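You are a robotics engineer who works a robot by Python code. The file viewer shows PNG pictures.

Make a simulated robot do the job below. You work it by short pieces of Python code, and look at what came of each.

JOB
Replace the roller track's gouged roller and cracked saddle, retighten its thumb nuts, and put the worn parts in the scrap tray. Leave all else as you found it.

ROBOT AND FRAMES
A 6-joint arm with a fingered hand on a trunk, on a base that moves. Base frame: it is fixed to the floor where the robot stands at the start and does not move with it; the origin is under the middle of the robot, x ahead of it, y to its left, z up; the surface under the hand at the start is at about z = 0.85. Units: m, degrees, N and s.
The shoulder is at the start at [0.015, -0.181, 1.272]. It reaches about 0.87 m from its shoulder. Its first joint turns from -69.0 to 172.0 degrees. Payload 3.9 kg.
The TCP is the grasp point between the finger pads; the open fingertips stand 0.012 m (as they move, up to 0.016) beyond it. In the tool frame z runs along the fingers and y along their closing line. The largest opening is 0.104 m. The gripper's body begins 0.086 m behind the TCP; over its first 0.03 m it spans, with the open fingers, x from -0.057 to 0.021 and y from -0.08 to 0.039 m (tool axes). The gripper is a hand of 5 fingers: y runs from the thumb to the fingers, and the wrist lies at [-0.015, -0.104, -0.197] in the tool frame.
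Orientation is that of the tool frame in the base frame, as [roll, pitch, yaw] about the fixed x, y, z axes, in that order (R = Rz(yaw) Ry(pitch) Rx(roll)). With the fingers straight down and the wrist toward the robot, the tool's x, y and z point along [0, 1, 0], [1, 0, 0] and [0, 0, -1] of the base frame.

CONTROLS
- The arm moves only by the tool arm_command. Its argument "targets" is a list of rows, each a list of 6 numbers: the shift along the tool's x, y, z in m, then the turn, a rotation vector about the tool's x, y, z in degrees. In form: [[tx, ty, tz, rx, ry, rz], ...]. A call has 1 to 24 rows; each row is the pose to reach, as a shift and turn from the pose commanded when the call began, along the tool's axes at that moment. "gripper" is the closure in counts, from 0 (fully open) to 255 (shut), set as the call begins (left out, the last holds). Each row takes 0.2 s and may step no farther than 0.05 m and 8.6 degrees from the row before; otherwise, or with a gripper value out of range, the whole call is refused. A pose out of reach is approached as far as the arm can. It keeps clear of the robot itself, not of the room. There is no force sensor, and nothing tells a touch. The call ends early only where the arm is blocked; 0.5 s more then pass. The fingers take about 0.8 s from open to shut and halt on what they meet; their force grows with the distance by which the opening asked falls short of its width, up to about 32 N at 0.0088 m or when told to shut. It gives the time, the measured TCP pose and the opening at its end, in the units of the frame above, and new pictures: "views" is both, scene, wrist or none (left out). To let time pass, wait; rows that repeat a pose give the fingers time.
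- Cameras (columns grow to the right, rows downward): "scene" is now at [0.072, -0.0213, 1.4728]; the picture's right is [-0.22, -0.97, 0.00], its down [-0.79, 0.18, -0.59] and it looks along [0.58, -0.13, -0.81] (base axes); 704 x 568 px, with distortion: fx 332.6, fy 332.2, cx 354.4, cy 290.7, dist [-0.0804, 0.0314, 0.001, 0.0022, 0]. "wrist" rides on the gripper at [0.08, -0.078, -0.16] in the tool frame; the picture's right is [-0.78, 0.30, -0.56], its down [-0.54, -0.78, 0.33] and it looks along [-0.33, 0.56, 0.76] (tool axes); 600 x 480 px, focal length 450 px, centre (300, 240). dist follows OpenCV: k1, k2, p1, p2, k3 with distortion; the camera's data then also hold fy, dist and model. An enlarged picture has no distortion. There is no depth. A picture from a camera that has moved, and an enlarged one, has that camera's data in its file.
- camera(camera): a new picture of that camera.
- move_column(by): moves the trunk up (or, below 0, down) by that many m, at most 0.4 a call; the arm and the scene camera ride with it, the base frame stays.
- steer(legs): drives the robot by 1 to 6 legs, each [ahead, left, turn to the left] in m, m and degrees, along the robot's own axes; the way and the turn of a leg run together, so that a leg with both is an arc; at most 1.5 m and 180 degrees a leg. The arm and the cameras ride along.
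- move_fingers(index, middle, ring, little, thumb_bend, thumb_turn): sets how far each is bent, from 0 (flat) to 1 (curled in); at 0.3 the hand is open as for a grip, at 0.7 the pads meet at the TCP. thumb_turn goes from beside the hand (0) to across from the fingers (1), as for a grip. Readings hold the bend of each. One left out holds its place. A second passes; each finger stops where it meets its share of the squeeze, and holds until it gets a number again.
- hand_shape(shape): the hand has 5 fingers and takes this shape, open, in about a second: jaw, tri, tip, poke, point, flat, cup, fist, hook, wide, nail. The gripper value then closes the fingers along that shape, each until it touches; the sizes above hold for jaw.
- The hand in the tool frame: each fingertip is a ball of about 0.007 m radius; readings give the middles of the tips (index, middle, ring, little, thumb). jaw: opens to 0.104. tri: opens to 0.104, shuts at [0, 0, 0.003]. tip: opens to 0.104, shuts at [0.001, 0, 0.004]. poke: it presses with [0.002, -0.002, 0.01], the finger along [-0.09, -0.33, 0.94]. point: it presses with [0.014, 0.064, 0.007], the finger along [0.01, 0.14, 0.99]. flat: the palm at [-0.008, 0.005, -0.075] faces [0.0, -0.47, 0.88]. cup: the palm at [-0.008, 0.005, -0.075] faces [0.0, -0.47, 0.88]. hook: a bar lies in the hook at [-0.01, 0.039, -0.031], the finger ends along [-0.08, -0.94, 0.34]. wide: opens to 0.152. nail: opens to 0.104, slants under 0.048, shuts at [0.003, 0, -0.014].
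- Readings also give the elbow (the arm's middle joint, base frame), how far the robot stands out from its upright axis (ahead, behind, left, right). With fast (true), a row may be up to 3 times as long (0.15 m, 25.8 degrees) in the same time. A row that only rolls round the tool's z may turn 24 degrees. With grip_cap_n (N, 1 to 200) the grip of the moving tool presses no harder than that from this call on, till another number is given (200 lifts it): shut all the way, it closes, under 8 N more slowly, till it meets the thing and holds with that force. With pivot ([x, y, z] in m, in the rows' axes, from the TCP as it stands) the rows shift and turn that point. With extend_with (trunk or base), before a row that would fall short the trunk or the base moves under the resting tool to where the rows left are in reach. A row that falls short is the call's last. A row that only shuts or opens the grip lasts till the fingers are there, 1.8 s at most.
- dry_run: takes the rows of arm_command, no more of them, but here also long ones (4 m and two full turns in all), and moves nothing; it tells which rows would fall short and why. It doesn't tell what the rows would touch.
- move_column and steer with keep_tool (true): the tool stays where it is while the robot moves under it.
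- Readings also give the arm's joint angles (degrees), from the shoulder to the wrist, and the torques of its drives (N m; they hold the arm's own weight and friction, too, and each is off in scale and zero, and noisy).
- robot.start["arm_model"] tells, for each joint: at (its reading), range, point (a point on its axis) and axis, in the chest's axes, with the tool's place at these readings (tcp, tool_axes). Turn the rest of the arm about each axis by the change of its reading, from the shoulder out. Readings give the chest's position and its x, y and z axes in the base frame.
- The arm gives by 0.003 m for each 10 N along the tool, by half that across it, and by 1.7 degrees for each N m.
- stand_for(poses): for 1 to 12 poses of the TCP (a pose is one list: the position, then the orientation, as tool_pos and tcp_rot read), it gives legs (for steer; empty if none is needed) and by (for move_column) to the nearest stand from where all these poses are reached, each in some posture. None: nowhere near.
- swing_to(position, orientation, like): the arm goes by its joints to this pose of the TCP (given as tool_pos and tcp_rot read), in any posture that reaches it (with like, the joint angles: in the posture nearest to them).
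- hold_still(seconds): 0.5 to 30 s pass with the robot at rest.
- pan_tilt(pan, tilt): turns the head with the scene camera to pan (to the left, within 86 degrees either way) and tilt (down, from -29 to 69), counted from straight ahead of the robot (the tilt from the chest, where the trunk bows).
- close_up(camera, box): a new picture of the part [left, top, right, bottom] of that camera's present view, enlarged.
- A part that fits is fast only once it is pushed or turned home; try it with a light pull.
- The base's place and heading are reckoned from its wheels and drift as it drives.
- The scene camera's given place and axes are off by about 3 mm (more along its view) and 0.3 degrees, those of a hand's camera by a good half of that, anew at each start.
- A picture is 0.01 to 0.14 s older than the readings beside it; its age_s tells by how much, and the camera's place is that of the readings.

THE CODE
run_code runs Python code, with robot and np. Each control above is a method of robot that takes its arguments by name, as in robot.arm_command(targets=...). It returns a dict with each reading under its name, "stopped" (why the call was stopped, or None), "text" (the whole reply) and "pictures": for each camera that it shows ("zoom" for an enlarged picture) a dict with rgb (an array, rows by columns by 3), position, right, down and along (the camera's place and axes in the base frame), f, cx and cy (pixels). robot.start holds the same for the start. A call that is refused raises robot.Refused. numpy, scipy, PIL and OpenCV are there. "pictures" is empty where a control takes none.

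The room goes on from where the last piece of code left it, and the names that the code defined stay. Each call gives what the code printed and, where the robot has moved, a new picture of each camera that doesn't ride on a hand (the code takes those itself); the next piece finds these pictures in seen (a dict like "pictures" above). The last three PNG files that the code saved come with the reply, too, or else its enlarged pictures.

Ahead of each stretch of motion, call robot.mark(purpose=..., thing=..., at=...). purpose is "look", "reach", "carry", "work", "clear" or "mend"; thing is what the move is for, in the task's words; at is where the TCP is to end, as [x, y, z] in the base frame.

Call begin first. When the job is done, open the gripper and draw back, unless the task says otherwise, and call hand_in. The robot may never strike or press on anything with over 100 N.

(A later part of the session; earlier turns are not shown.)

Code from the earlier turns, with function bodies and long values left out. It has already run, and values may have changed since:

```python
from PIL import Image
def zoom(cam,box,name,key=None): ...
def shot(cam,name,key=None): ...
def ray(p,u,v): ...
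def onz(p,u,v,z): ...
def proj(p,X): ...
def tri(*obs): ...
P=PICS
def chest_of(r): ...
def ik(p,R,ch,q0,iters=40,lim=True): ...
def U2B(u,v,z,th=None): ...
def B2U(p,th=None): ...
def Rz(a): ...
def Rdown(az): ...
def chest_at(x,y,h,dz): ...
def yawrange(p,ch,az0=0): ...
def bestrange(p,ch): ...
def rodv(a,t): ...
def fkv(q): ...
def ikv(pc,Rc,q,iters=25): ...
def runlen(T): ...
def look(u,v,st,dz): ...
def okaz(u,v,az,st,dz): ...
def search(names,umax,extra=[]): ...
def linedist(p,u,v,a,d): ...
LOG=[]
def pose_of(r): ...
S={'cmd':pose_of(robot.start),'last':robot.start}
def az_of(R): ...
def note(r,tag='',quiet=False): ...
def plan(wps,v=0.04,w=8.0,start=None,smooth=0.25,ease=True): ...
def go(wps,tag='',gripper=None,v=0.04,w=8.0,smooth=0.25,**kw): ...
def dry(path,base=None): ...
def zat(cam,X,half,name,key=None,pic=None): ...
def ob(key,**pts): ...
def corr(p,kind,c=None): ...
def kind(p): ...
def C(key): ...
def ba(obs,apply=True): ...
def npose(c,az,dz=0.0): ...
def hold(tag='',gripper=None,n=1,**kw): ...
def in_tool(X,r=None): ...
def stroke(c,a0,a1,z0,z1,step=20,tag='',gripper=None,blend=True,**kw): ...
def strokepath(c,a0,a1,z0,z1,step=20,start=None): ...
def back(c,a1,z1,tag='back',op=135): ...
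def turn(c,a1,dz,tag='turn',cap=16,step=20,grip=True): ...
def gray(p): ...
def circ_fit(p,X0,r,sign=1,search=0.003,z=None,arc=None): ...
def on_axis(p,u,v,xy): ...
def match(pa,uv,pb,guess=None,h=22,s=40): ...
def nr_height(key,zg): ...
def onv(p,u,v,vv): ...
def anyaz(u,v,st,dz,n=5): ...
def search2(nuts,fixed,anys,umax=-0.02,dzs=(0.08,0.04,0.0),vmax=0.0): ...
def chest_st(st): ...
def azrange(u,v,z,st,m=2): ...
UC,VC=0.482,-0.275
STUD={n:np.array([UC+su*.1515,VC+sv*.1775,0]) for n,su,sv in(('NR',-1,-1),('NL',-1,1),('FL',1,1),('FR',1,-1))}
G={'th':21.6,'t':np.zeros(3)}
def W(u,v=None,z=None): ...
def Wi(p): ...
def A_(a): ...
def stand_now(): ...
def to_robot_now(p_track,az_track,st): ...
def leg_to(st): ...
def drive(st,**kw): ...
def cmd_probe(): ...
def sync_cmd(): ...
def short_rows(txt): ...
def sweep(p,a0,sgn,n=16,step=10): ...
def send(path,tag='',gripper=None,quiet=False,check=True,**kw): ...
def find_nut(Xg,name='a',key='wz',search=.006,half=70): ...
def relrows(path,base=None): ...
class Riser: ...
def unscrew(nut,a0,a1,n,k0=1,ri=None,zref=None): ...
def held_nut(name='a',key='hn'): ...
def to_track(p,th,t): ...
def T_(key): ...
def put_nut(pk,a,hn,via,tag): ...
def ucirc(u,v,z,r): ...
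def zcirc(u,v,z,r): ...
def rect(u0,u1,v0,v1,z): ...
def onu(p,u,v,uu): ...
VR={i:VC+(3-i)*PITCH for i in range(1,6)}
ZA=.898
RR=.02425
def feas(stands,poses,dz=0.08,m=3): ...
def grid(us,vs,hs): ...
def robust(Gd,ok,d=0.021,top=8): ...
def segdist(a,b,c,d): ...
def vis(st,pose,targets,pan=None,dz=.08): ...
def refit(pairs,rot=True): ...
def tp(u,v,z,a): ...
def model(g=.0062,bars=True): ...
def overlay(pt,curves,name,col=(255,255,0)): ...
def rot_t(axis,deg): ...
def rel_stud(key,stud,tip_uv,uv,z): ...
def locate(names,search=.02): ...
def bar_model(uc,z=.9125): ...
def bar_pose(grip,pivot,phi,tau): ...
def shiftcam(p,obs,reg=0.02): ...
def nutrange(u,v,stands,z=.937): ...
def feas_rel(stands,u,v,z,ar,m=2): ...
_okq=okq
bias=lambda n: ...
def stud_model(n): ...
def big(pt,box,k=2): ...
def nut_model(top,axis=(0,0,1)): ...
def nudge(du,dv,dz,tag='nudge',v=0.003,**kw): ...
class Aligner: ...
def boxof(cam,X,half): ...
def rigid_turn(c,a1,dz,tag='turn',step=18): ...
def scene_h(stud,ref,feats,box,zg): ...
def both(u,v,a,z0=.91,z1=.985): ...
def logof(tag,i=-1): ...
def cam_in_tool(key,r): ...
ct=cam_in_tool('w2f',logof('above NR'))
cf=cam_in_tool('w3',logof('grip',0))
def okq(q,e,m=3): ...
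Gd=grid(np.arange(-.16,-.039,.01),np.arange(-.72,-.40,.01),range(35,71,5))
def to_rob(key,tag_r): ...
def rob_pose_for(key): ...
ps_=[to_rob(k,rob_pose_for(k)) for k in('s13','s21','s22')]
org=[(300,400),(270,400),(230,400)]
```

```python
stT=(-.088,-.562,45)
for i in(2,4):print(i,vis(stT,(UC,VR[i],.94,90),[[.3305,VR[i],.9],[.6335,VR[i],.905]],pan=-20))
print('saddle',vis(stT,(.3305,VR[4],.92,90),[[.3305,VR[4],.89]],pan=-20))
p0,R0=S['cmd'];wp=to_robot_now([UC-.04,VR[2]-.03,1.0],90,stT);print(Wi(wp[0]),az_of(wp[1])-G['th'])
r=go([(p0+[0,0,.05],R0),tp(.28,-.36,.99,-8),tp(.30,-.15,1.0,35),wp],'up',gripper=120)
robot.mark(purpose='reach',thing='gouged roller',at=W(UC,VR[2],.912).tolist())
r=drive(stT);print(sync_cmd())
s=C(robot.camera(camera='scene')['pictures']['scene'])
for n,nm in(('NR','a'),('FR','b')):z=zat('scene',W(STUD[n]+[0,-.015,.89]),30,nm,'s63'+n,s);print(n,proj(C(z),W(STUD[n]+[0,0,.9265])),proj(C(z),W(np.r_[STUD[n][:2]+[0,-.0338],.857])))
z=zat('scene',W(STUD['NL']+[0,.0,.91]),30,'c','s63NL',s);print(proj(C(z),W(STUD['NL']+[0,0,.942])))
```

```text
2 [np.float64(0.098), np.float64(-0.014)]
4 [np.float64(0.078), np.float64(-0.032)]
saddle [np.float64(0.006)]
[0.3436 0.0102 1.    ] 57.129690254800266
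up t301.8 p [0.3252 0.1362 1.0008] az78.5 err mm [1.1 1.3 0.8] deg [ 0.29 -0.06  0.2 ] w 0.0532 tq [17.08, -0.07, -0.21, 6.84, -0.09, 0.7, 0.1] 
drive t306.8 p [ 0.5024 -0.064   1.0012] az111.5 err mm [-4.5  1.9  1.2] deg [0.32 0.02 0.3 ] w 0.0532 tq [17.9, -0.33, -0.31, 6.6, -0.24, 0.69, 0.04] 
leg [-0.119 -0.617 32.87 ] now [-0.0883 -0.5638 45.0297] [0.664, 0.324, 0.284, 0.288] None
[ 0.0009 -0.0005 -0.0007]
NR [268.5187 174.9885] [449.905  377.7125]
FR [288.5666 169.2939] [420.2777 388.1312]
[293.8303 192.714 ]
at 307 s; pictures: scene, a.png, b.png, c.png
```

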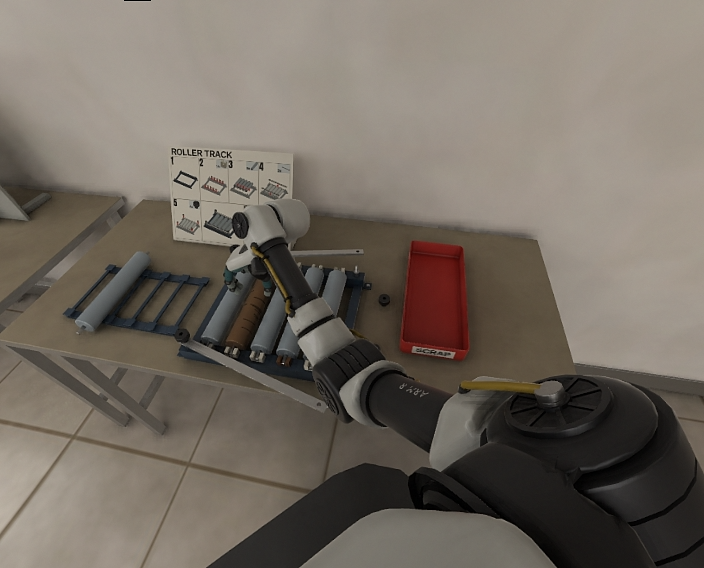

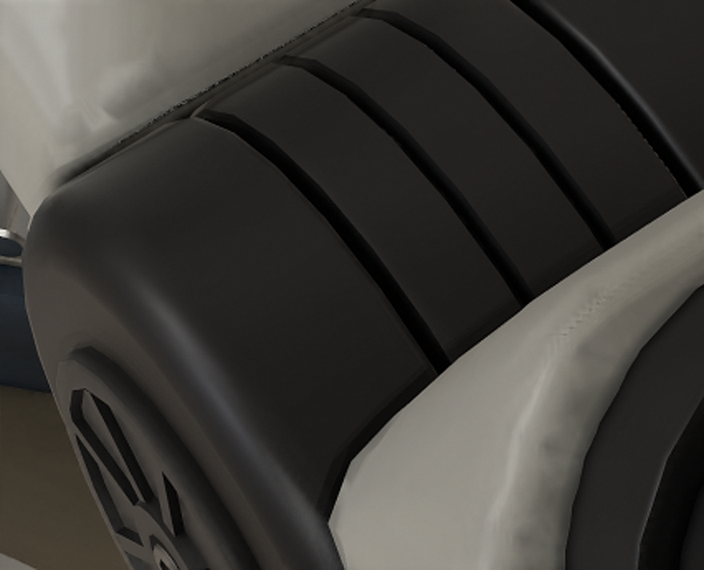

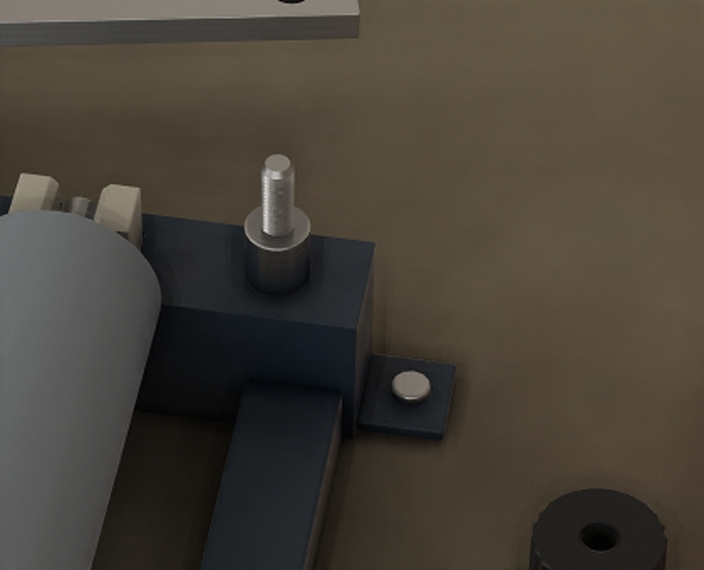

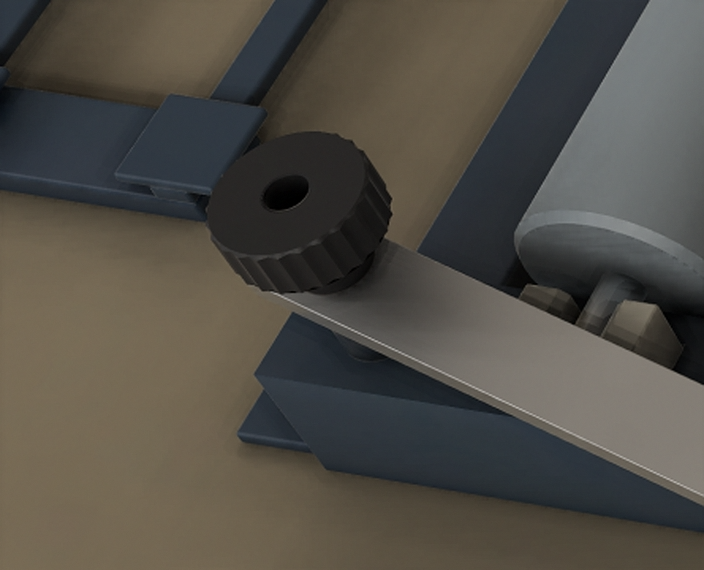

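```python
refit([(STUD['FR']+bias('F'),onz(C('s63FR'),278,162,.9265)),(np.array([.6335+.0015,-.4863]),onz(C('s63FR'),411,384,.857)),(STUD['NL']+bias('N'),onz(C('s63NL'),286,193,.9422)),(np.array([.3158+.0007,-.0762]),onz(C('s63NL'),254,374,.89))])
r=go([tp(UC,VR[2],.96,90),tp(UC,VR[2],.94,90)],'above r2',gripper=124,v=0.03);print(r['fingertips'],r['bend'],r['joint angles'])
zat('scene',W(UC,VR[2],.945),32,'a','s64');shot('wrist','b','w64');zoom('wrist',[200,170,420,470],'c','w64z')
```

```text
th 21.34 t [0.0059 0.0014 0.    ] res mm [[0.5, 0.3], [-0.6, -0.1], [-0.1, -0.3], [0.2, 0.0]]
above r2 t308.5 p [ 0.5328 -0.02    0.9405] az111.5 err mm [1.  0.2 0.5] deg [0.32 0.02 0.16] w 0.0538 tq [19.83, -0.48, -0.34, 6.97, -0.28, 0.42, 0.09] 
[[0.0092, 0.0335, 0.0036], [-0.0089, 0.0342, 0.0034], [-0.0252, -0.0078, -0.0569], [-0.0357, -0.0076, -0.0625], [0.0, -0.0352, 0.0031]] [0.49, 0.5, 0.95, 0.96, 0.49, 1.0] [49.6, 0.1, 0.0, 47.7, 27.0, -71.2, -48.2]
at 308 s; pictures: scene, a.png, b.png, c.png
```

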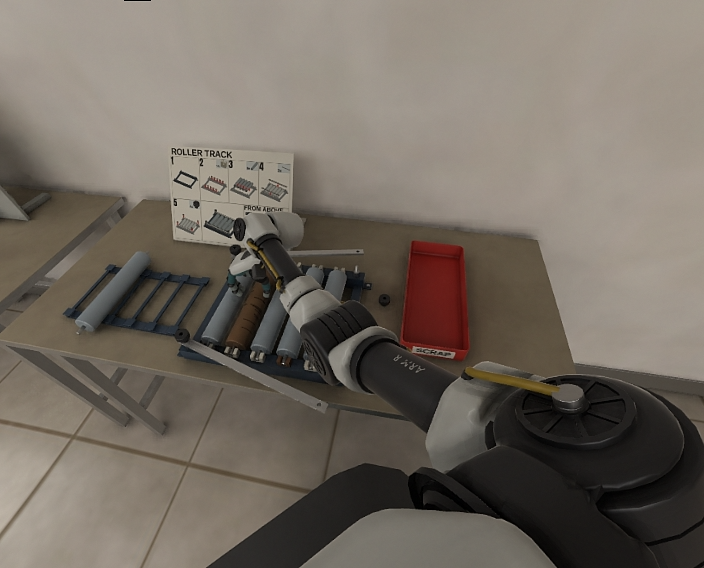

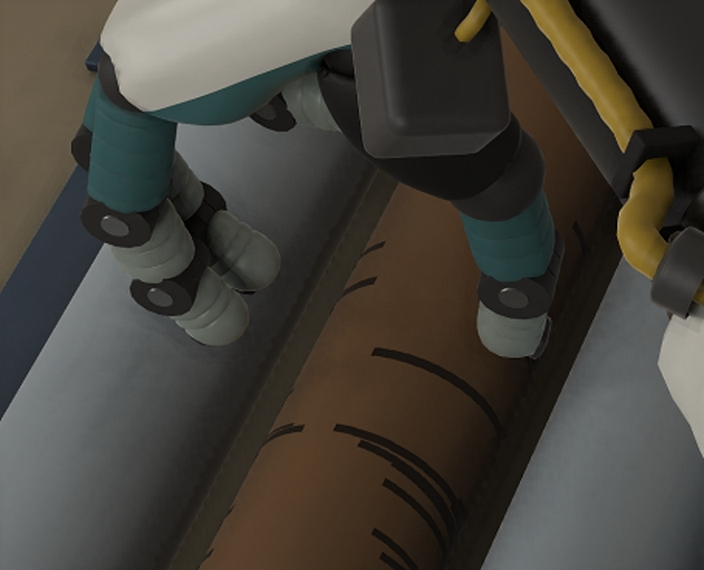

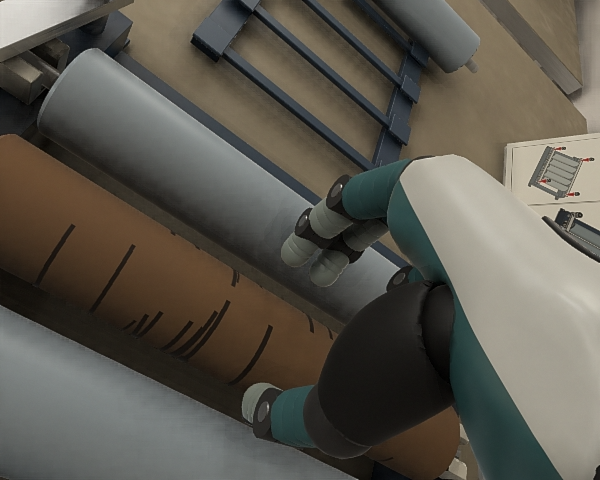

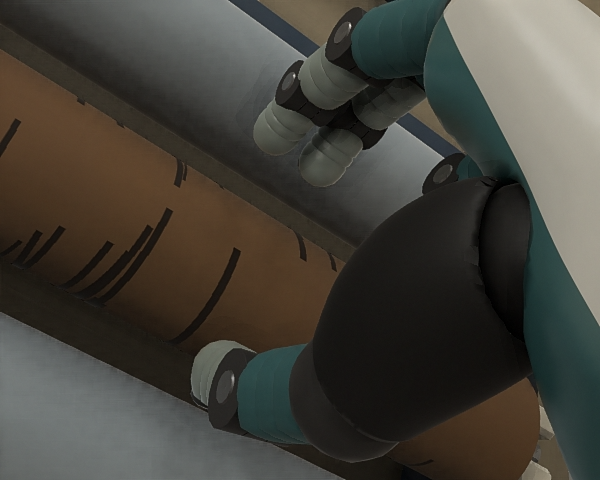

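```python
r=S['last'];cs=cam_in_tool('s64',r);cw=cam_in_tool('w64z',r)
for n,a_,b_,x in(('idx tip',(219,316),(274,134),.009),('idx DIP',(158,297),(288,82),.016),('idx PIP',(114,225),(343,32),.0165),('th tip',(510,328),(216,366),0),('th IP',(513,298),(226,386),.008),('mid tip',(250,261),(321,163),-.009)):
    print(n,'scene',onu(cs,*a_,x),'wrist',onu(cw,*b_,x),'tri',tri((cs,*a_),(cw,*b_)))
ft=np.array(r['fingertips']);print(proj(cs,ft),proj(cw,ft))
```

```text
idx tip scene [0.009  0.0309 0.0032] wrist [0.009  0.034  0.0056] tri (array([ 0.0122,  0.0287, -0.0013]), [0.0005, 0.0005])
idx DIP scene [ 0.016   0.0392 -0.0096] wrist [ 0.016   0.0435 -0.0066] tri (array([ 0.0198,  0.0364, -0.0148]), [0.0005, 0.0005])
idx PIP scene [ 0.0165  0.0426 -0.0337] wrist [ 0.0165  0.0492 -0.0306] tri (array([ 0.0223,  0.038 , -0.0414]), [0.0005, 0.0005])
th tip scene [ 0.     -0.0364  0.0041] wrist [ 0.     -0.0329  0.0086] tri (array([ 0.0018, -0.0357,  0.0029]), [0.0016, 0.0016])
th IP scene [ 0.008  -0.0442 -0.0169] wrist [ 0.008  -0.0424 -0.016 ] tri (array([ 0.007 , -0.0427, -0.015 ]), [0.0007, 0.0007])
mid tip scene [-0.009   0.0309  0.0038] wrist [-0.009   0.0346  0.0053] tri (array([-0.0036,  0.0274, -0.0037]), [0.0008, 0.0008])
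[[208.3445 316.2122]
 [236.148  258.4247]
 [374.8817  49.9046]
 [385.8098  -0.112 ]
 [504.2603 324.6053]] [[276.647  132.8823]
 [324.2211 161.9998]
 [498.5885 280.4305]
 [552.3852 297.7154]
 [223.6297 373.6525]]
at 308 s; pictures: none, as the robot has not moved
```

```python
pw=T_('w64z');ex=np.array([1.,0,0])
for i,pts in((2,[(0,52),(357,251),(0,262),(190,355)]),(3,[(0,313),(325,475)]),(1,[(62,0),(385,198)])):print(i,[round(float(linedist(pw,u,v,np.array([0,VR[i],ZA]),ex)),4) for u,v in pts])
ps=T_('s64')
for i,pts in((2,[(204,568),(397,184),(445,568)]),(3,[(482,568),(621,260)]),(1,[(170,568),(372,170)])):print(i,[round(float(linedist(ps,u,v,np.array([0,VR[i],ZA]),ex)),4) for u,v in pts])
print('sign',linedist(pw,0,52,np.array([0,VR[2]+.001,ZA]),ex)-linedist(pw,0,52,np.array([0,VR[2],ZA]),ex),linedist(ps,204,568,np.array([0,VR[2]+.001,ZA]),ex)-linedist(ps,204,568,np.array([0,VR[2],ZA]),ex))
print(Wi(S['last']['tool_pos']))
```

```text
2 [-0.0253, -0.0318, 0.0244, 0.0232]
3 [-0.026, -0.0251]
1 [0.0057, -0.0001]
2 [-0.0232, -0.0244, 0.0256]
3 [-0.0241, -0.0241]
1 [0.0251, 0.0236]
sign 0.0008800592995063111 0.0008702479388572604
[ 0.483  -0.2117  0.9405]
at 308 s; pictures: none, as the robot has not moved
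```

```python
r=go([tp(UC-.0005,VR[2]+.0005,.922,90),tp(UC-.0005,VR[2]+.0005,.9115,90)],'at r2',gripper=134,v=0.008);print(Wi(r['tool_pos']),r['fingertips'])
zat('scene',W(UC,VR[2],.925),32,'a','s65');zoom('wrist',[200,170,420,470],'b','w65z')
```

```text
at r2 t309.9 p [ 0.5304 -0.0187  0.9129] az111.5 err mm [-0.8  1.2  1.4] deg [0.32 0.02 0.16] w 0.048 tq [19.42, 0.19, -0.3, 7.13, -0.09, 0.42, 0.02] 
[ 0.4812 -0.2096  0.9129] [[0.009, 0.0308, 0.0036], [-0.0082, 0.0323, 0.0039], [-0.0252, -0.0078, -0.0569], [-0.0357, -0.0082, -0.0611], [0.0001, -0.0317, 0.0029]]
at 310 s; pictures: scene, a.png, b.png
```

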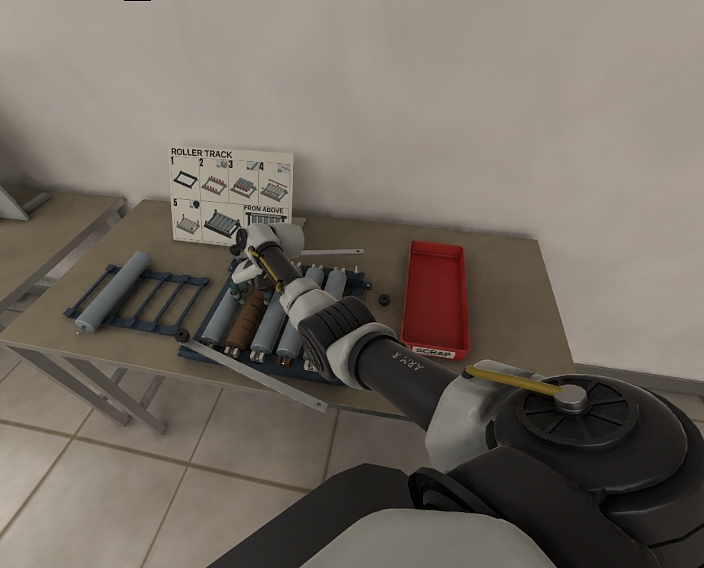

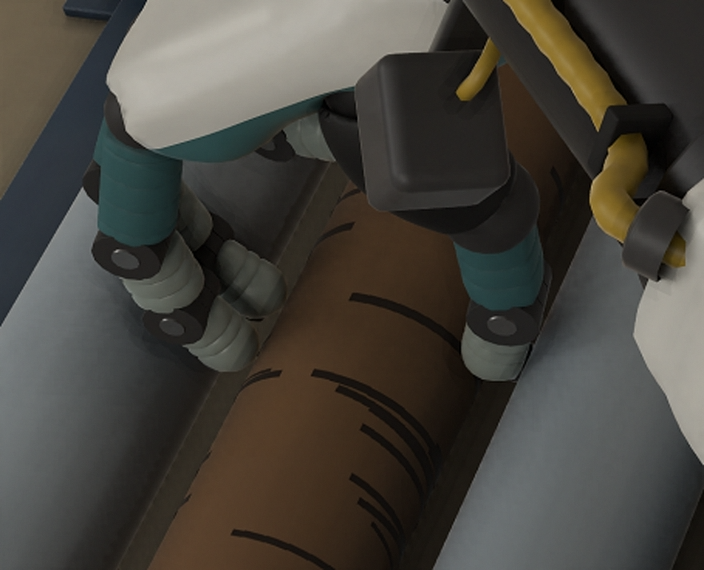

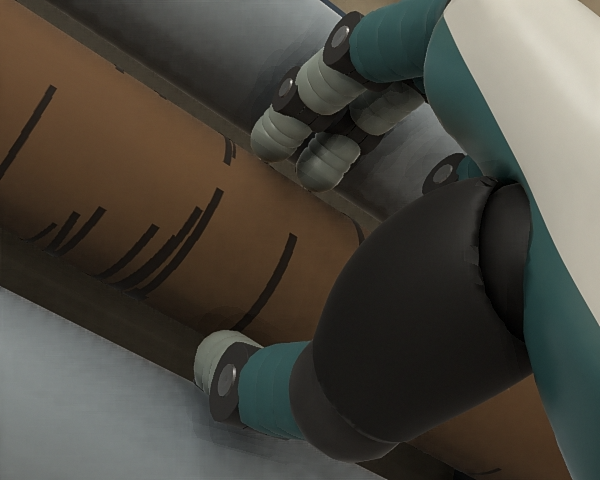

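```python
r=nudge(0,-.0008,-.002,'deeper');print(Wi(r['tool_pos']))
r=hold('grip',gripper=255,grip_cap_n=24);print(Wi(r['tool_pos']),r['fingertips'])
zoom('wrist',[0,40,420,376],'a','w66z')
s=C(robot.camera(camera='scene')['pictures']['scene'])
zat('scene',W(.34,VR[2],.905),25,'x','s66n',s)
robot.mark(purpose='carry',thing='gouged roller',at=W(.61,-.67,.89).tolist())
r=nudge(0,0,.013,'lift',v=0.004);print(Wi(r['tool_pos']),r['fingertips'])
zoom('wrist',[0,40,420,376],'b','w67z');zat('scene',W(.34,VR[2],.905),25,'c','s67n',s)
import shutil;Image.fromarray(np.hstack([P['s66n']['rgb'],P['s67n']['rgb']])).save('c.png')
```

```text
deeper t310.5 p [ 0.5312 -0.0199  0.9122] az111.3 err mm [-0.3  0.8  2.7] deg [ 0.24  0.2  -0.04] w 0.0486 tq [18.53, 0.51, -0.58, 6.14, -0.26, 0.26, 0.01] 
[ 0.4815 -0.211   0.9122]
grip t311.9 p [ 0.5308 -0.0196  0.9126] az111.4 err mm [-0.7  1.1  3.1] deg [0.24 0.2  0.06] w 0.0374 tq [17.99, 0.96, -0.27, 5.28, -0.64, 0.08, -0.02] 
[ 0.4813 -0.2106  0.9126] [[0.0083, 0.0281, 0.0041], [-0.0085, 0.0271, 0.0031], [-0.0251, -0.0071, -0.061], [-0.0358, -0.0072, -0.0675], [-0.0004, -0.0246, 0.0031]]
lift t313.5 p [ 0.5316 -0.0187  0.9242] az111.3 err mm [0.1 2.  1.7] deg [ 0.24  0.2  -0.04] w 0.0279 tq [18.47, -0.01, -0.43, 6.2, -0.33, 0.14, 0.05] 
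[ 0.4823 -0.21    0.9242] [[0.0081, 0.0198, 0.0041], [-0.0089, 0.0208, 0.0026], [-0.0244, -0.0073, -0.0602], [-0.0366, -0.0078, -0.066], [-0.001, -0.0162, 0.0019]]
at 313 s; pictures: scene, x.png, b.png, c.png
```

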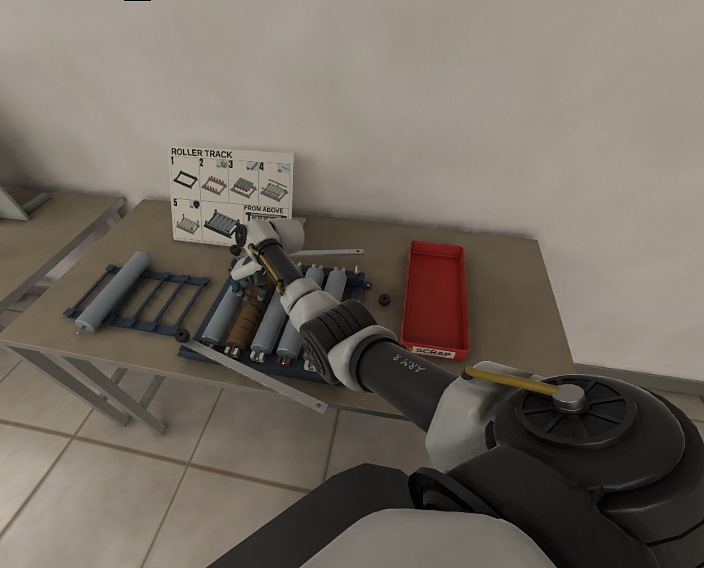

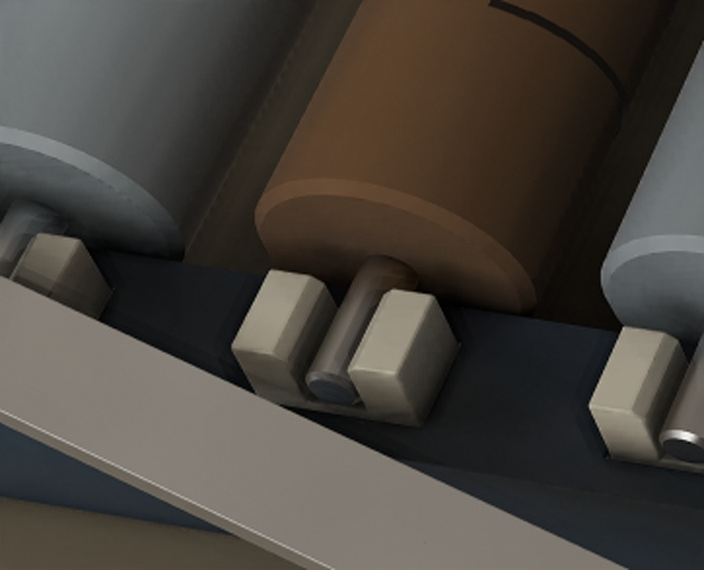

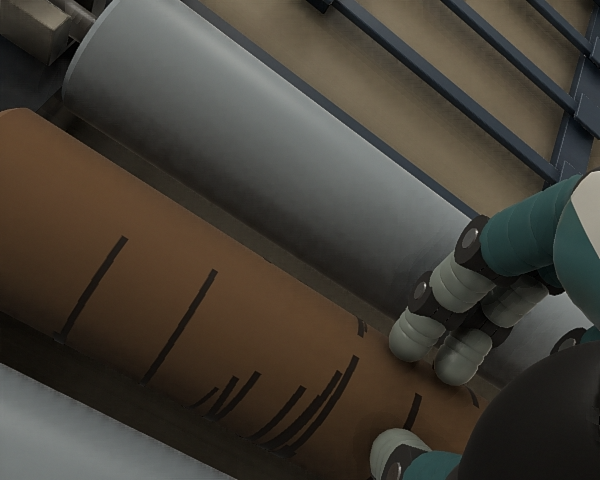

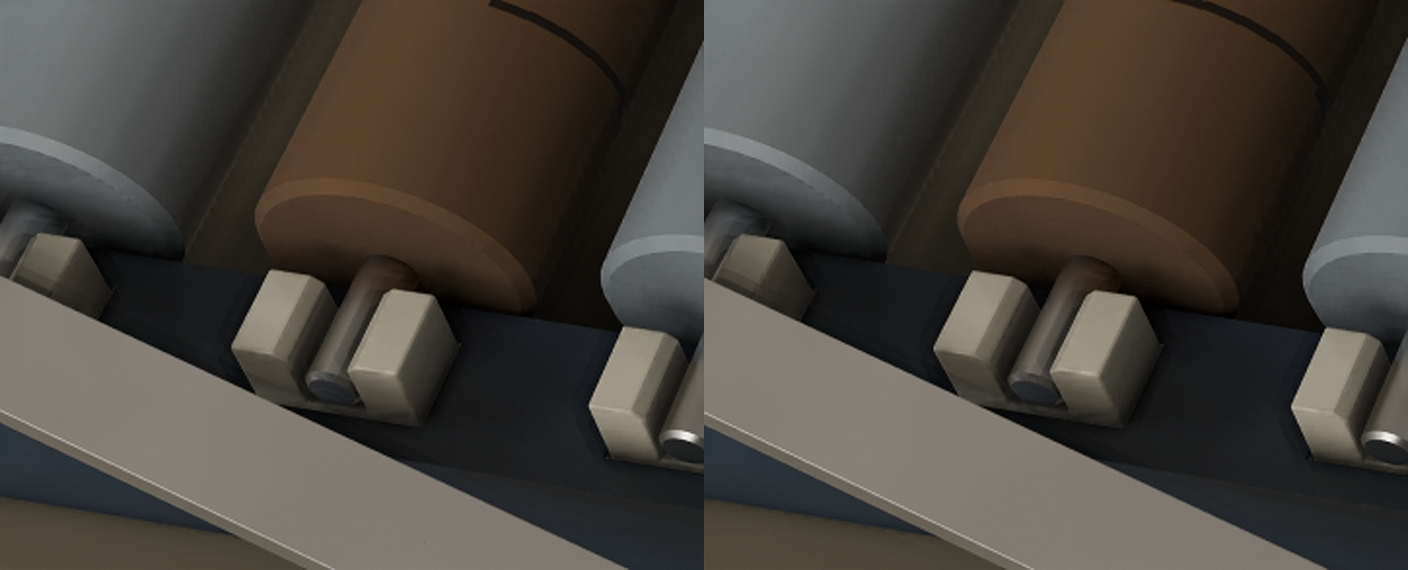

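```python
def rpose(u,v,z,beta=2.0,az=90): return W(u,v,z),rot_t([1,0,0],beta)@Rdown(A_(az))
robot.mark(purpose='mend',thing='gouged roller',at=W(UC,VR[2],.9055).tolist())
path=[S['cmd']]+plan([rpose(UC,VR[2]-.001,.915),rpose(UC,VR[2]-.001,.905)],v=0.004)
r=send(path,'deep',gripper=140);print(Wi(r['tool_pos']),r['fingertips'])
zat('scene',W(UC,VR[2],.925),32,'a','s68');zoom('wrist',[200,170,420,470],'b','w68z')
```

```text
deep t315.8 p [ 0.5319 -0.0188  0.9095] az111.6 err mm [-0.3  2.3  4.5] deg [ 0.48 -0.13  0.26] w 0.0469 tq [16.46, 1.06, -0.61, 5.75, -0.48, 0.12, -0.06] 
[ 0.4826 -0.2102  0.9095] [[0.0085, 0.0311, 0.0041], [-0.0093, 0.0297, 0.004], [-0.0247, -0.0074, -0.0558], [-0.0377, -0.0074, -0.0615], [-0.0004, -0.0303, 0.0032]]
at 316 s; pictures: scene, a.png, b.png
```

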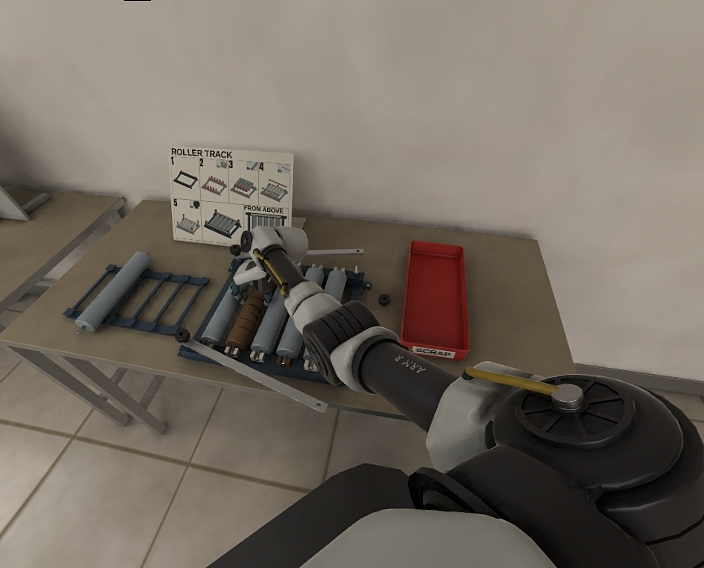

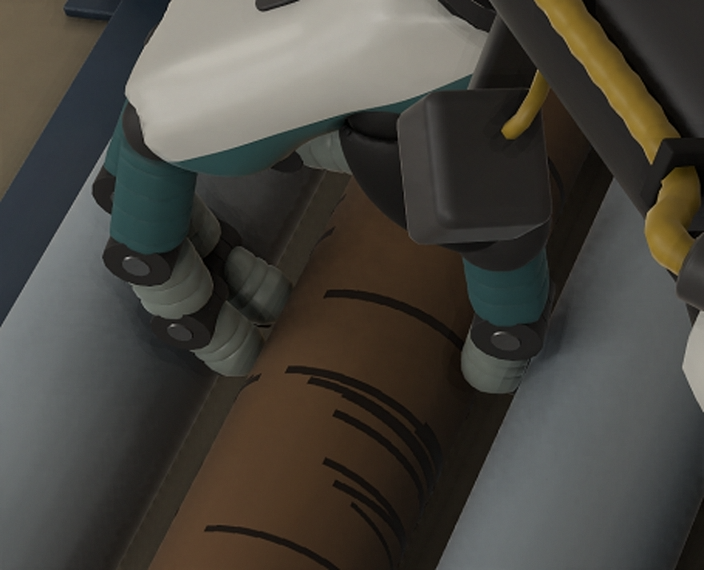

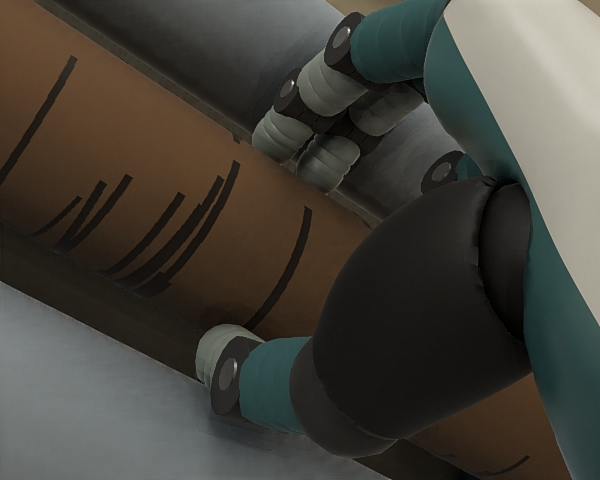

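```python
r=hold('grip',gripper=255,grip_cap_n=14);print(Wi(r['tool_pos']),r['fingertips'])
r=send(plan([rpose(UC,VR[2]-.002,.898,4)],v=0.002),'push');print(Wi(r['tool_pos']),r['fingertips'])
zat('scene',W(UC,VR[2],.925),32,'a','s69');zoom('wrist',[200,170,420,470],'b','w69z')
```

```text
grip t317.2 p [ 0.5317 -0.0196  0.9075] az111.6 err mm [-0.5  1.5  2.5] deg [ 0.58 -0.1   0.26] w 0.0409 tq [17.21, 0.02, -0.44, 4.99, -0.53, 0.31, -0.01] 
[ 0.4821 -0.2109  0.9075] [[0.0091, 0.0282, 0.0038], [-0.0086, 0.0289, 0.0044], [-0.025, -0.0068, -0.0599], [-0.0358, -0.0075, -0.0666], [-0.0006, -0.0272, 0.0028]]
push t318.5 p [ 0.5318 -0.0202  0.9063] az111.6 err mm [-0.7  1.9  8.3] deg [0.72 0.07 0.26] w 0.0421 tq [13.14, 0.57, -0.1, 3.07, -0.73, 0.38, -0.12] 
[ 0.482  -0.2115  0.9063] [[0.0081, 0.0294, 0.0042], [-0.0085, 0.0297, 0.0032], [-0.0253, -0.0052, -0.0644], [-0.0367, -0.0065, -0.0702], [-0.0005, -0.0277, 0.0035]]
at 318 s; pictures: scene, a.png, b.png
```

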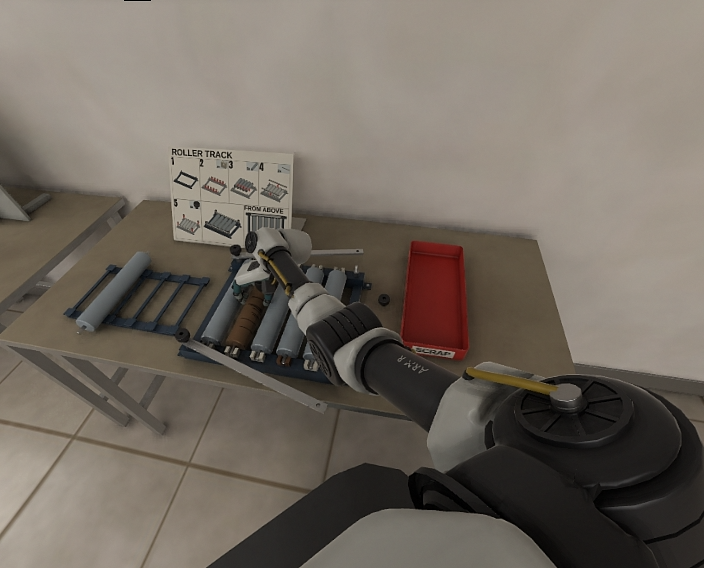

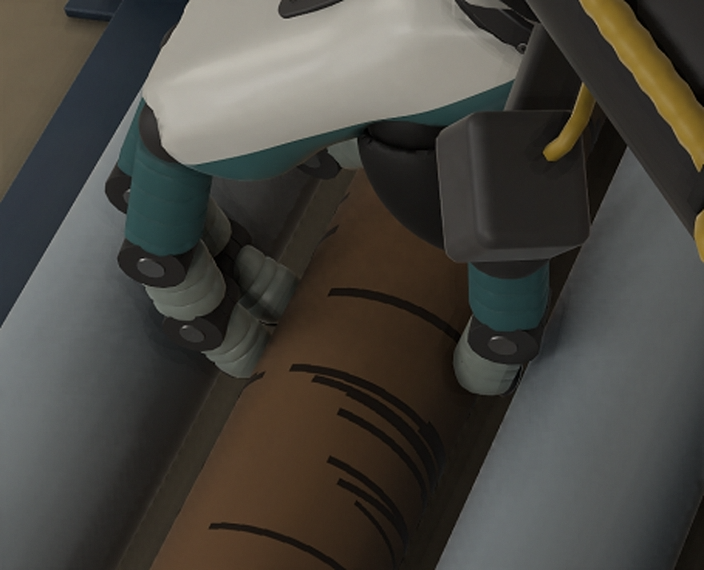

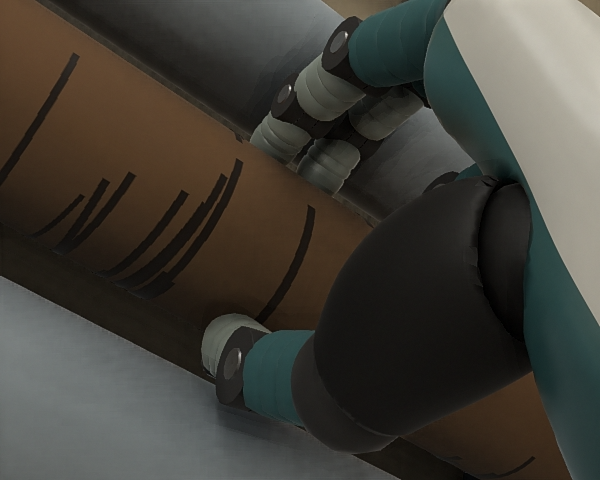

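```python
robot.mark(purpose='carry',thing='gouged roller',at=W(.61,-.67,.89).tolist())
r=send([S['cmd']]+plan([rpose(UC,VR[2]-.001,.919,4)],v=0.004),'lift',gripper=255,grip_cap_n=26);print(Wi(r['tool_pos']),r['fingertips'])
zoom('wrist',[0,40,420,376],'b','w70z');zat('scene',W(.34,VR[2],.905),25,'c','s70n',s);zat('scene',W(UC,VR[2],.925),32,'a','s70',s)
```

```text
lift t320.4 p [ 0.5306 -0.0201  0.9192] az111.5 err mm [-1.6  1.   0.2] deg [0.15 0.17 0.16] w 0.0359 tq [21.05, -0.31, -0.39, 8.48, -0.01, 0.64, 0.1] 
[ 0.4809 -0.2109  0.9192] [[0.008, 0.0282, 0.0039], [-0.0095, 0.028, 0.0043], [-0.0249, -0.0034, -0.0644], [-0.0367, -0.0065, -0.0702], [-0.0011, -0.0267, 0.0026]]
at 320 s; pictures: scene, b.png, c.png, a.png
```

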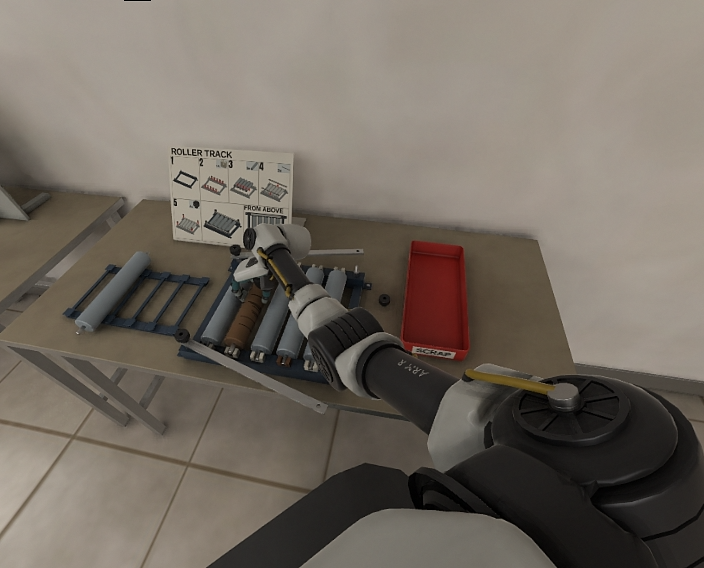

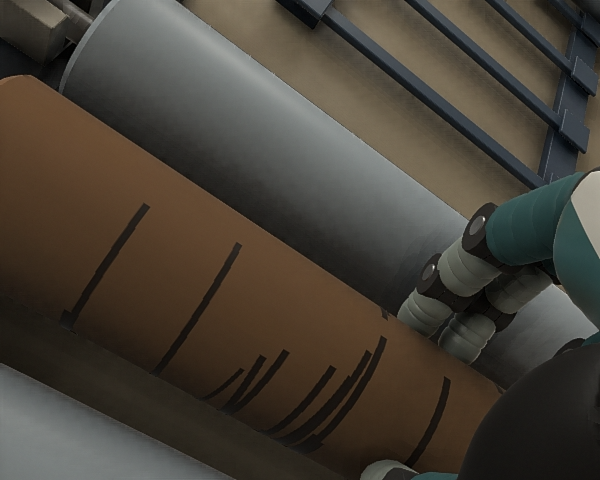

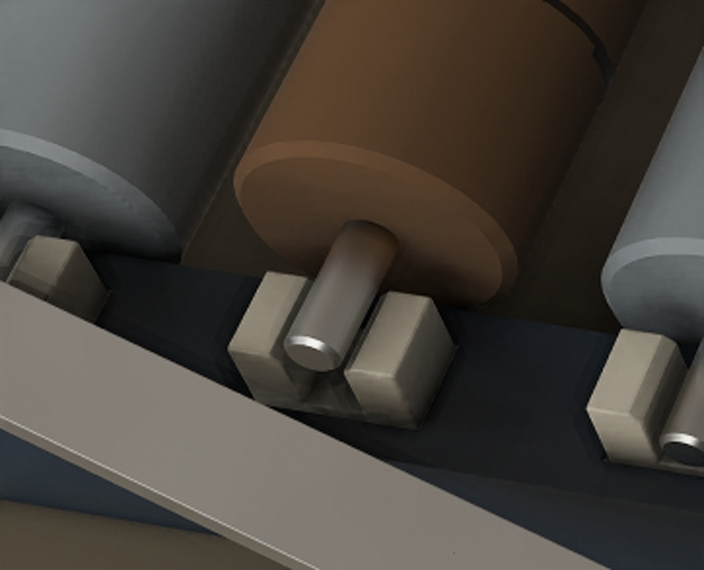

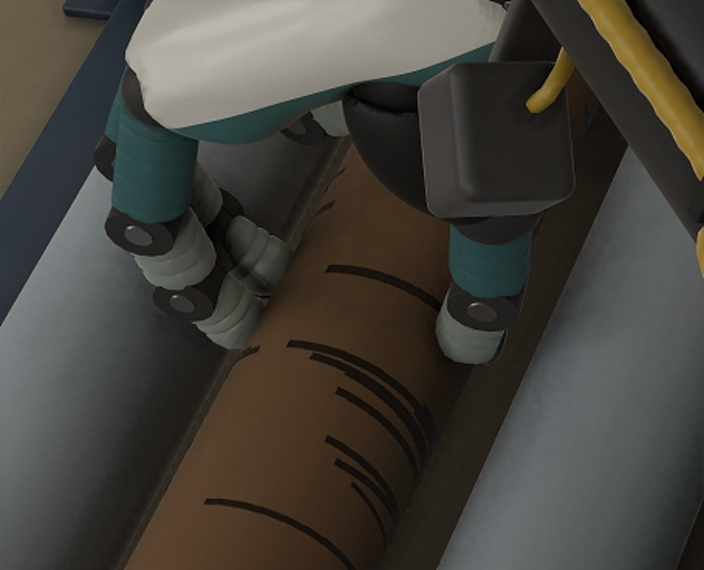

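```python
r=go([rpose(UC,VR[2]-.001,.975,4)],'lift',v=0.016);print(Wi(r['tool_pos']),r['fingertips'])
zoom('wrist',[0,40,420,376],'b','w71z');zat('scene',W(UC,VR[2],.96),75,'a','s71')
Image.fromarray((0.5*P['w70z']['rgb']+0.5*P['w71z']['rgb']).astype(np.uint8)).save('b.png')
zoom('scene',[385,230,485,370],'c','s71t')
```

```text
lift t321.9 p [ 0.5328 -0.0205  0.975 ] az111.5 err mm [0.6 0.6 0. ] deg [0.06 0.13 0.16] w 0.0357 tq [21.8, 0.59, -0.1, 8.11, 0.1, 0.78, 0.07] 
[ 0.4828 -0.2121  0.975 ] [[0.008, 0.0282, 0.0039], [-0.0095, 0.028, 0.0043], [-0.0249, -0.0034, -0.0644], [-0.0367, -0.0065, -0.0702], [-0.0011, -0.0267, 0.0026]]
at 322 s; pictures: scene, a.png, b.png, c.png
```

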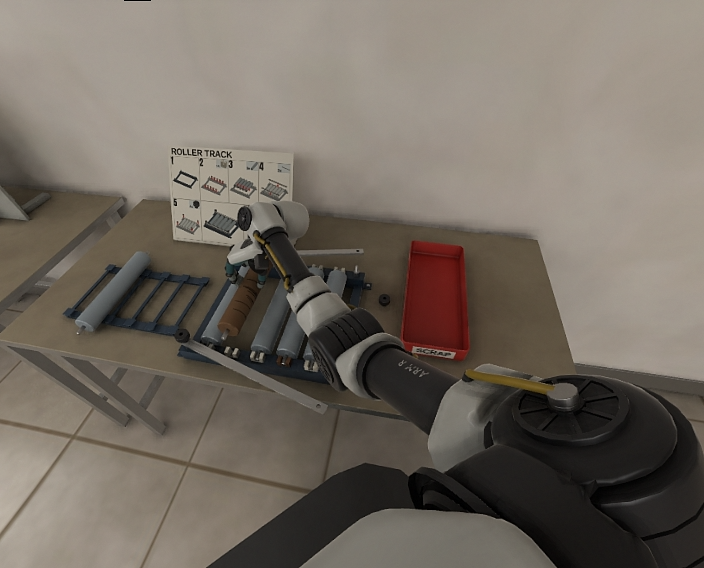

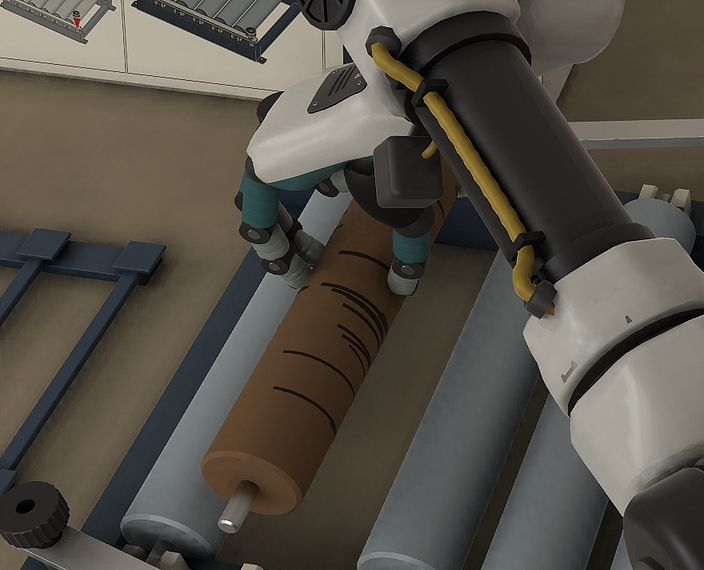

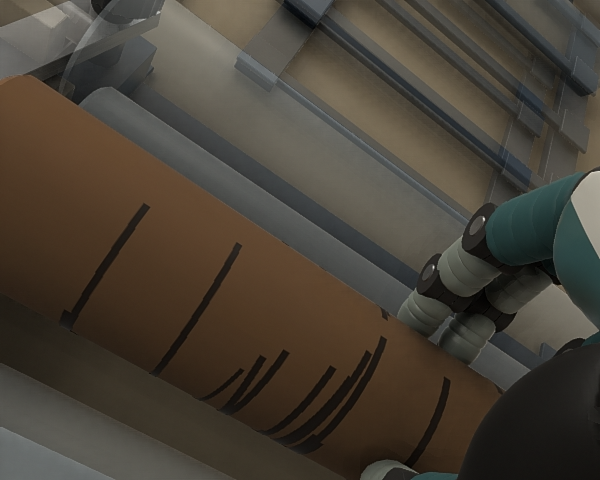

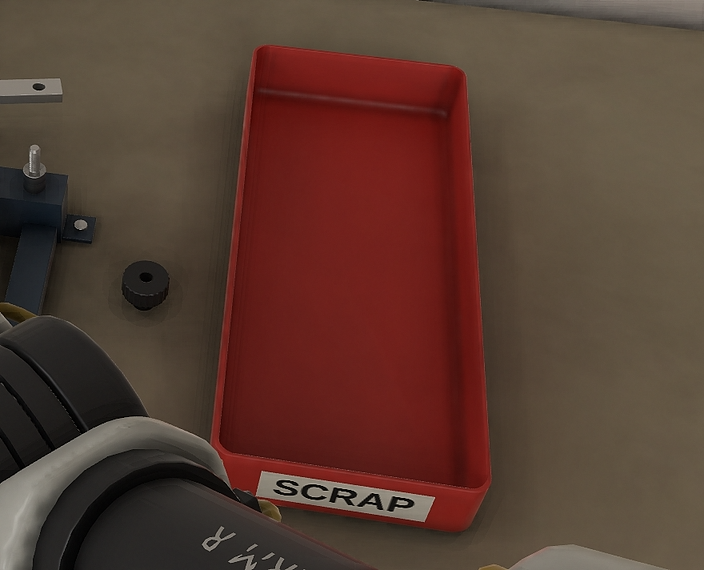

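```python
pt=T_('s71t');print([onz(pt,*uv,.90).round(3) for uv in((255,44),(466,66),(492,490),(212,452))],onz(pt,352,103,.853))
st=stand_now();print(st)
def ring_path(u,v,z): return plan([rpose(.52,-.36,.982,3),rpose(u-.02,v+.09,.975,2),rpose(u,v,.955,2),rpose(u,v,z+.02,2)],v=0.04)
for u,v in((.612,-.686),(.605,-.68),(.602,-.67)):
    path=ring_path(u,v,.887);path+=plan([rpose(u,v,.887,2)],v=.007,start=path[-1]);print(u,v,len(path),dry(path)[:200])
    q=np.array(S['last']['joint angles'])
    for p,R in path:q,e=ik(p,R,chest_of(S['last']),q,40,False)
    print(q.round(),e)
```

```text
[array([ 0.805, -0.595,  0.9  ]), array([ 0.807, -0.754,  0.9  ]), array([ 0.431, -0.752,  0.9  ]), array([ 0.428, -0.593,  0.9  ])] [ 0.8041 -0.6773  0.853 ]
(np.float64(-0.0886133656786248), np.float64(-0.5641996865990675), np.float64(44.857487760518104))
0.612 -0.686 19 every row is in reach
fingertips at the last pose, as now bent (base frame): [[0.808, -0.391, 0.882], [0.823, -0.385, 0.882], [0.851, -0.411, 0.95], [0.863, -0.409, 0.955], [0.836, -0.438, 0.881]]
[  48.   47.    0.   14.   70.  -81. -101.] 0.002339611779659943
0.605 -0.68 19 every row is in reach
fingertips at the last pose, as now bent (base frame): [[0.799, -0.388, 0.882], [0.815, -0.382, 0.882], [0.842, -0.408, 0.95], [0.854, -0.406, 0.955], [0.827, -0.435, 0.881]]
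[ 32.  49.   0.  36.  80. -80. -89.] 2.2538782837274436e-06
0.602 -0.67 19 every row is in reach
fingertips at the last pose, as now bent (base frame): [[0.792, -0.379, 0.882], [0.808, -0.373, 0.882], [0.836, -0.4, 0.95], [0.848, -0.398, 0.955], [0.82, -0.427, 0.881]]
[ 29.  49.   0.  42.  81. -79. -86.] 6.612053985226938e-07
at 322 s; pictures: scene
```

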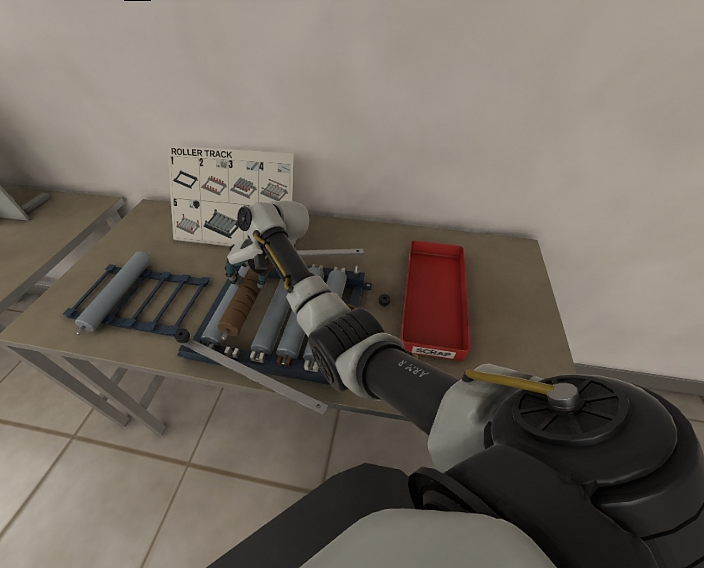

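```python
u,v=.604,-.683
robot.mark(purpose='carry',thing='gouged roller',at=W(u,v,.886).tolist())
path=ring_path(u,v,.887);path+=plan([rpose(u,v,.8855,2)],v=.007,start=path[-1])
r=send(path,'in tray');print(Wi(r['tool_pos']),r['fingertips'])
zat('scene',W(.55,-.67,.88),75,'a','s72');shot('wrist','b','w72')
```

```text
in tray t326.2 p [ 0.8175 -0.4153  0.893 ] az111.4 err mm [ 0.4 -0.3  7.5] deg [ 0.65 -0.28  0.06] w 0.0356 tq [5.89, 8.38, -0.5, 2.05, -1.02, 0.59, -0.17] 
[ 0.6043 -0.6835  0.893 ] [[0.0081, 0.0271, 0.0042], [-0.0083, 0.0268, 0.0036], [-0.0249, -0.0034, -0.0644], [-0.0367, -0.0065, -0.0702], [0.0002, -0.0254, 0.0037]]
at 326 s; pictures: scene, a.png, b.png
```

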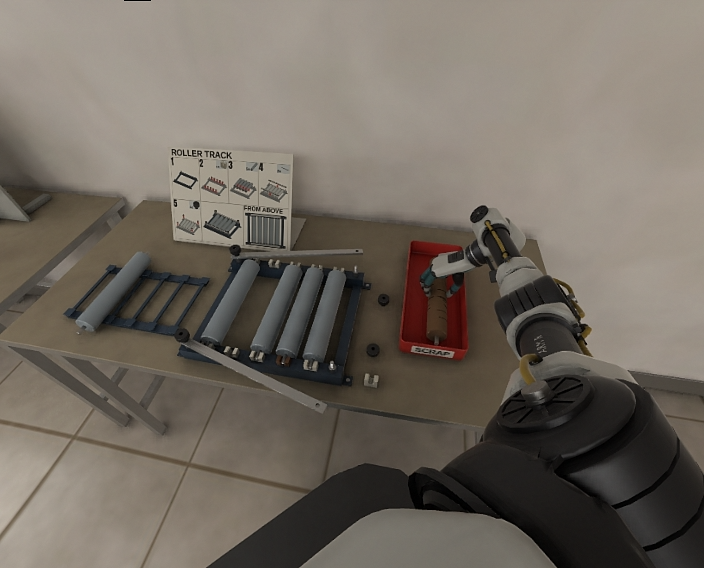

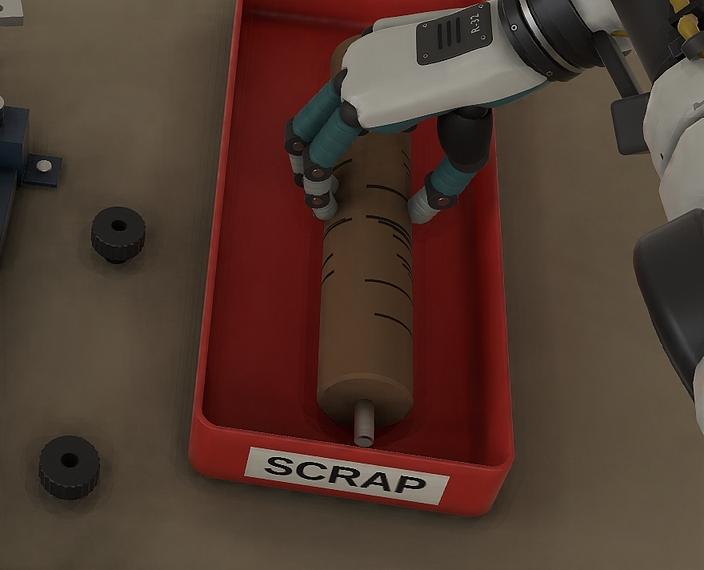

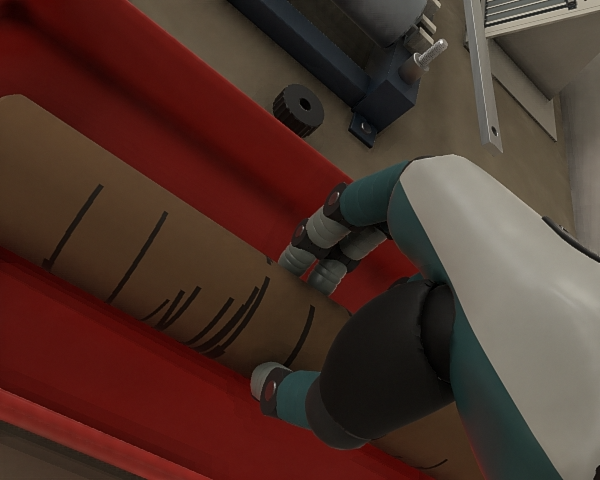

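```python
pt=T_('s72');print('axle tip',onu(pt,364,440,.4448+.001),'end face centre',onu(pt,364,403,.4695+.001))
overlay(pt,[ucirc(.4715,-.6835,.853+RR,RR),ucirc(.7385,-.6835,.853+RR,RR),ucirc(.4458,-.6835,.853+RR,.005)],'a')
cw=cam_in_tool('w72',S['last']);cw0=cam_in_tool('w71z',[l for l in LOG if l[0]=='lift'][-1][1])
def axis_from_edges(p,e1,e2,R=RR):
    """two silhouette lines (each two pixels) -> axis point and direction"""
    ns=[]
    for a,b in(e1,e2):
        n=np.cross(ray(p,*a)[1],ray(p,*b)[1]);ns.append(n/np.linalg.norm(n))
    mid=sum(ray(p,*x)[1] for x in(*e1,*e2));ns=[n*np.sign(n@mid) for n in ns];d=np.cross(*ns);d/=np.linalg.norm(d)
    return np.array(p['position'])+np.linalg.solve(np.array([ns[0],ns[1],d]),[R,R,0]),d
for p,e1,e2 in((cw,((30,99),(268,258)),((10,250),(248,366))),):
    a_,d=axis_from_edges(p,e1,e2);print(a_-d*a_[0]/d[0],d)
```

```text
axle tip [ 0.4458 -0.6807  0.8834] end face centre [ 0.4705 -0.6809  0.8814]
[0.     0.0088 0.0273] [-0.9814  0.0913  0.169 ]
at 326 s; pictures: a.png
```

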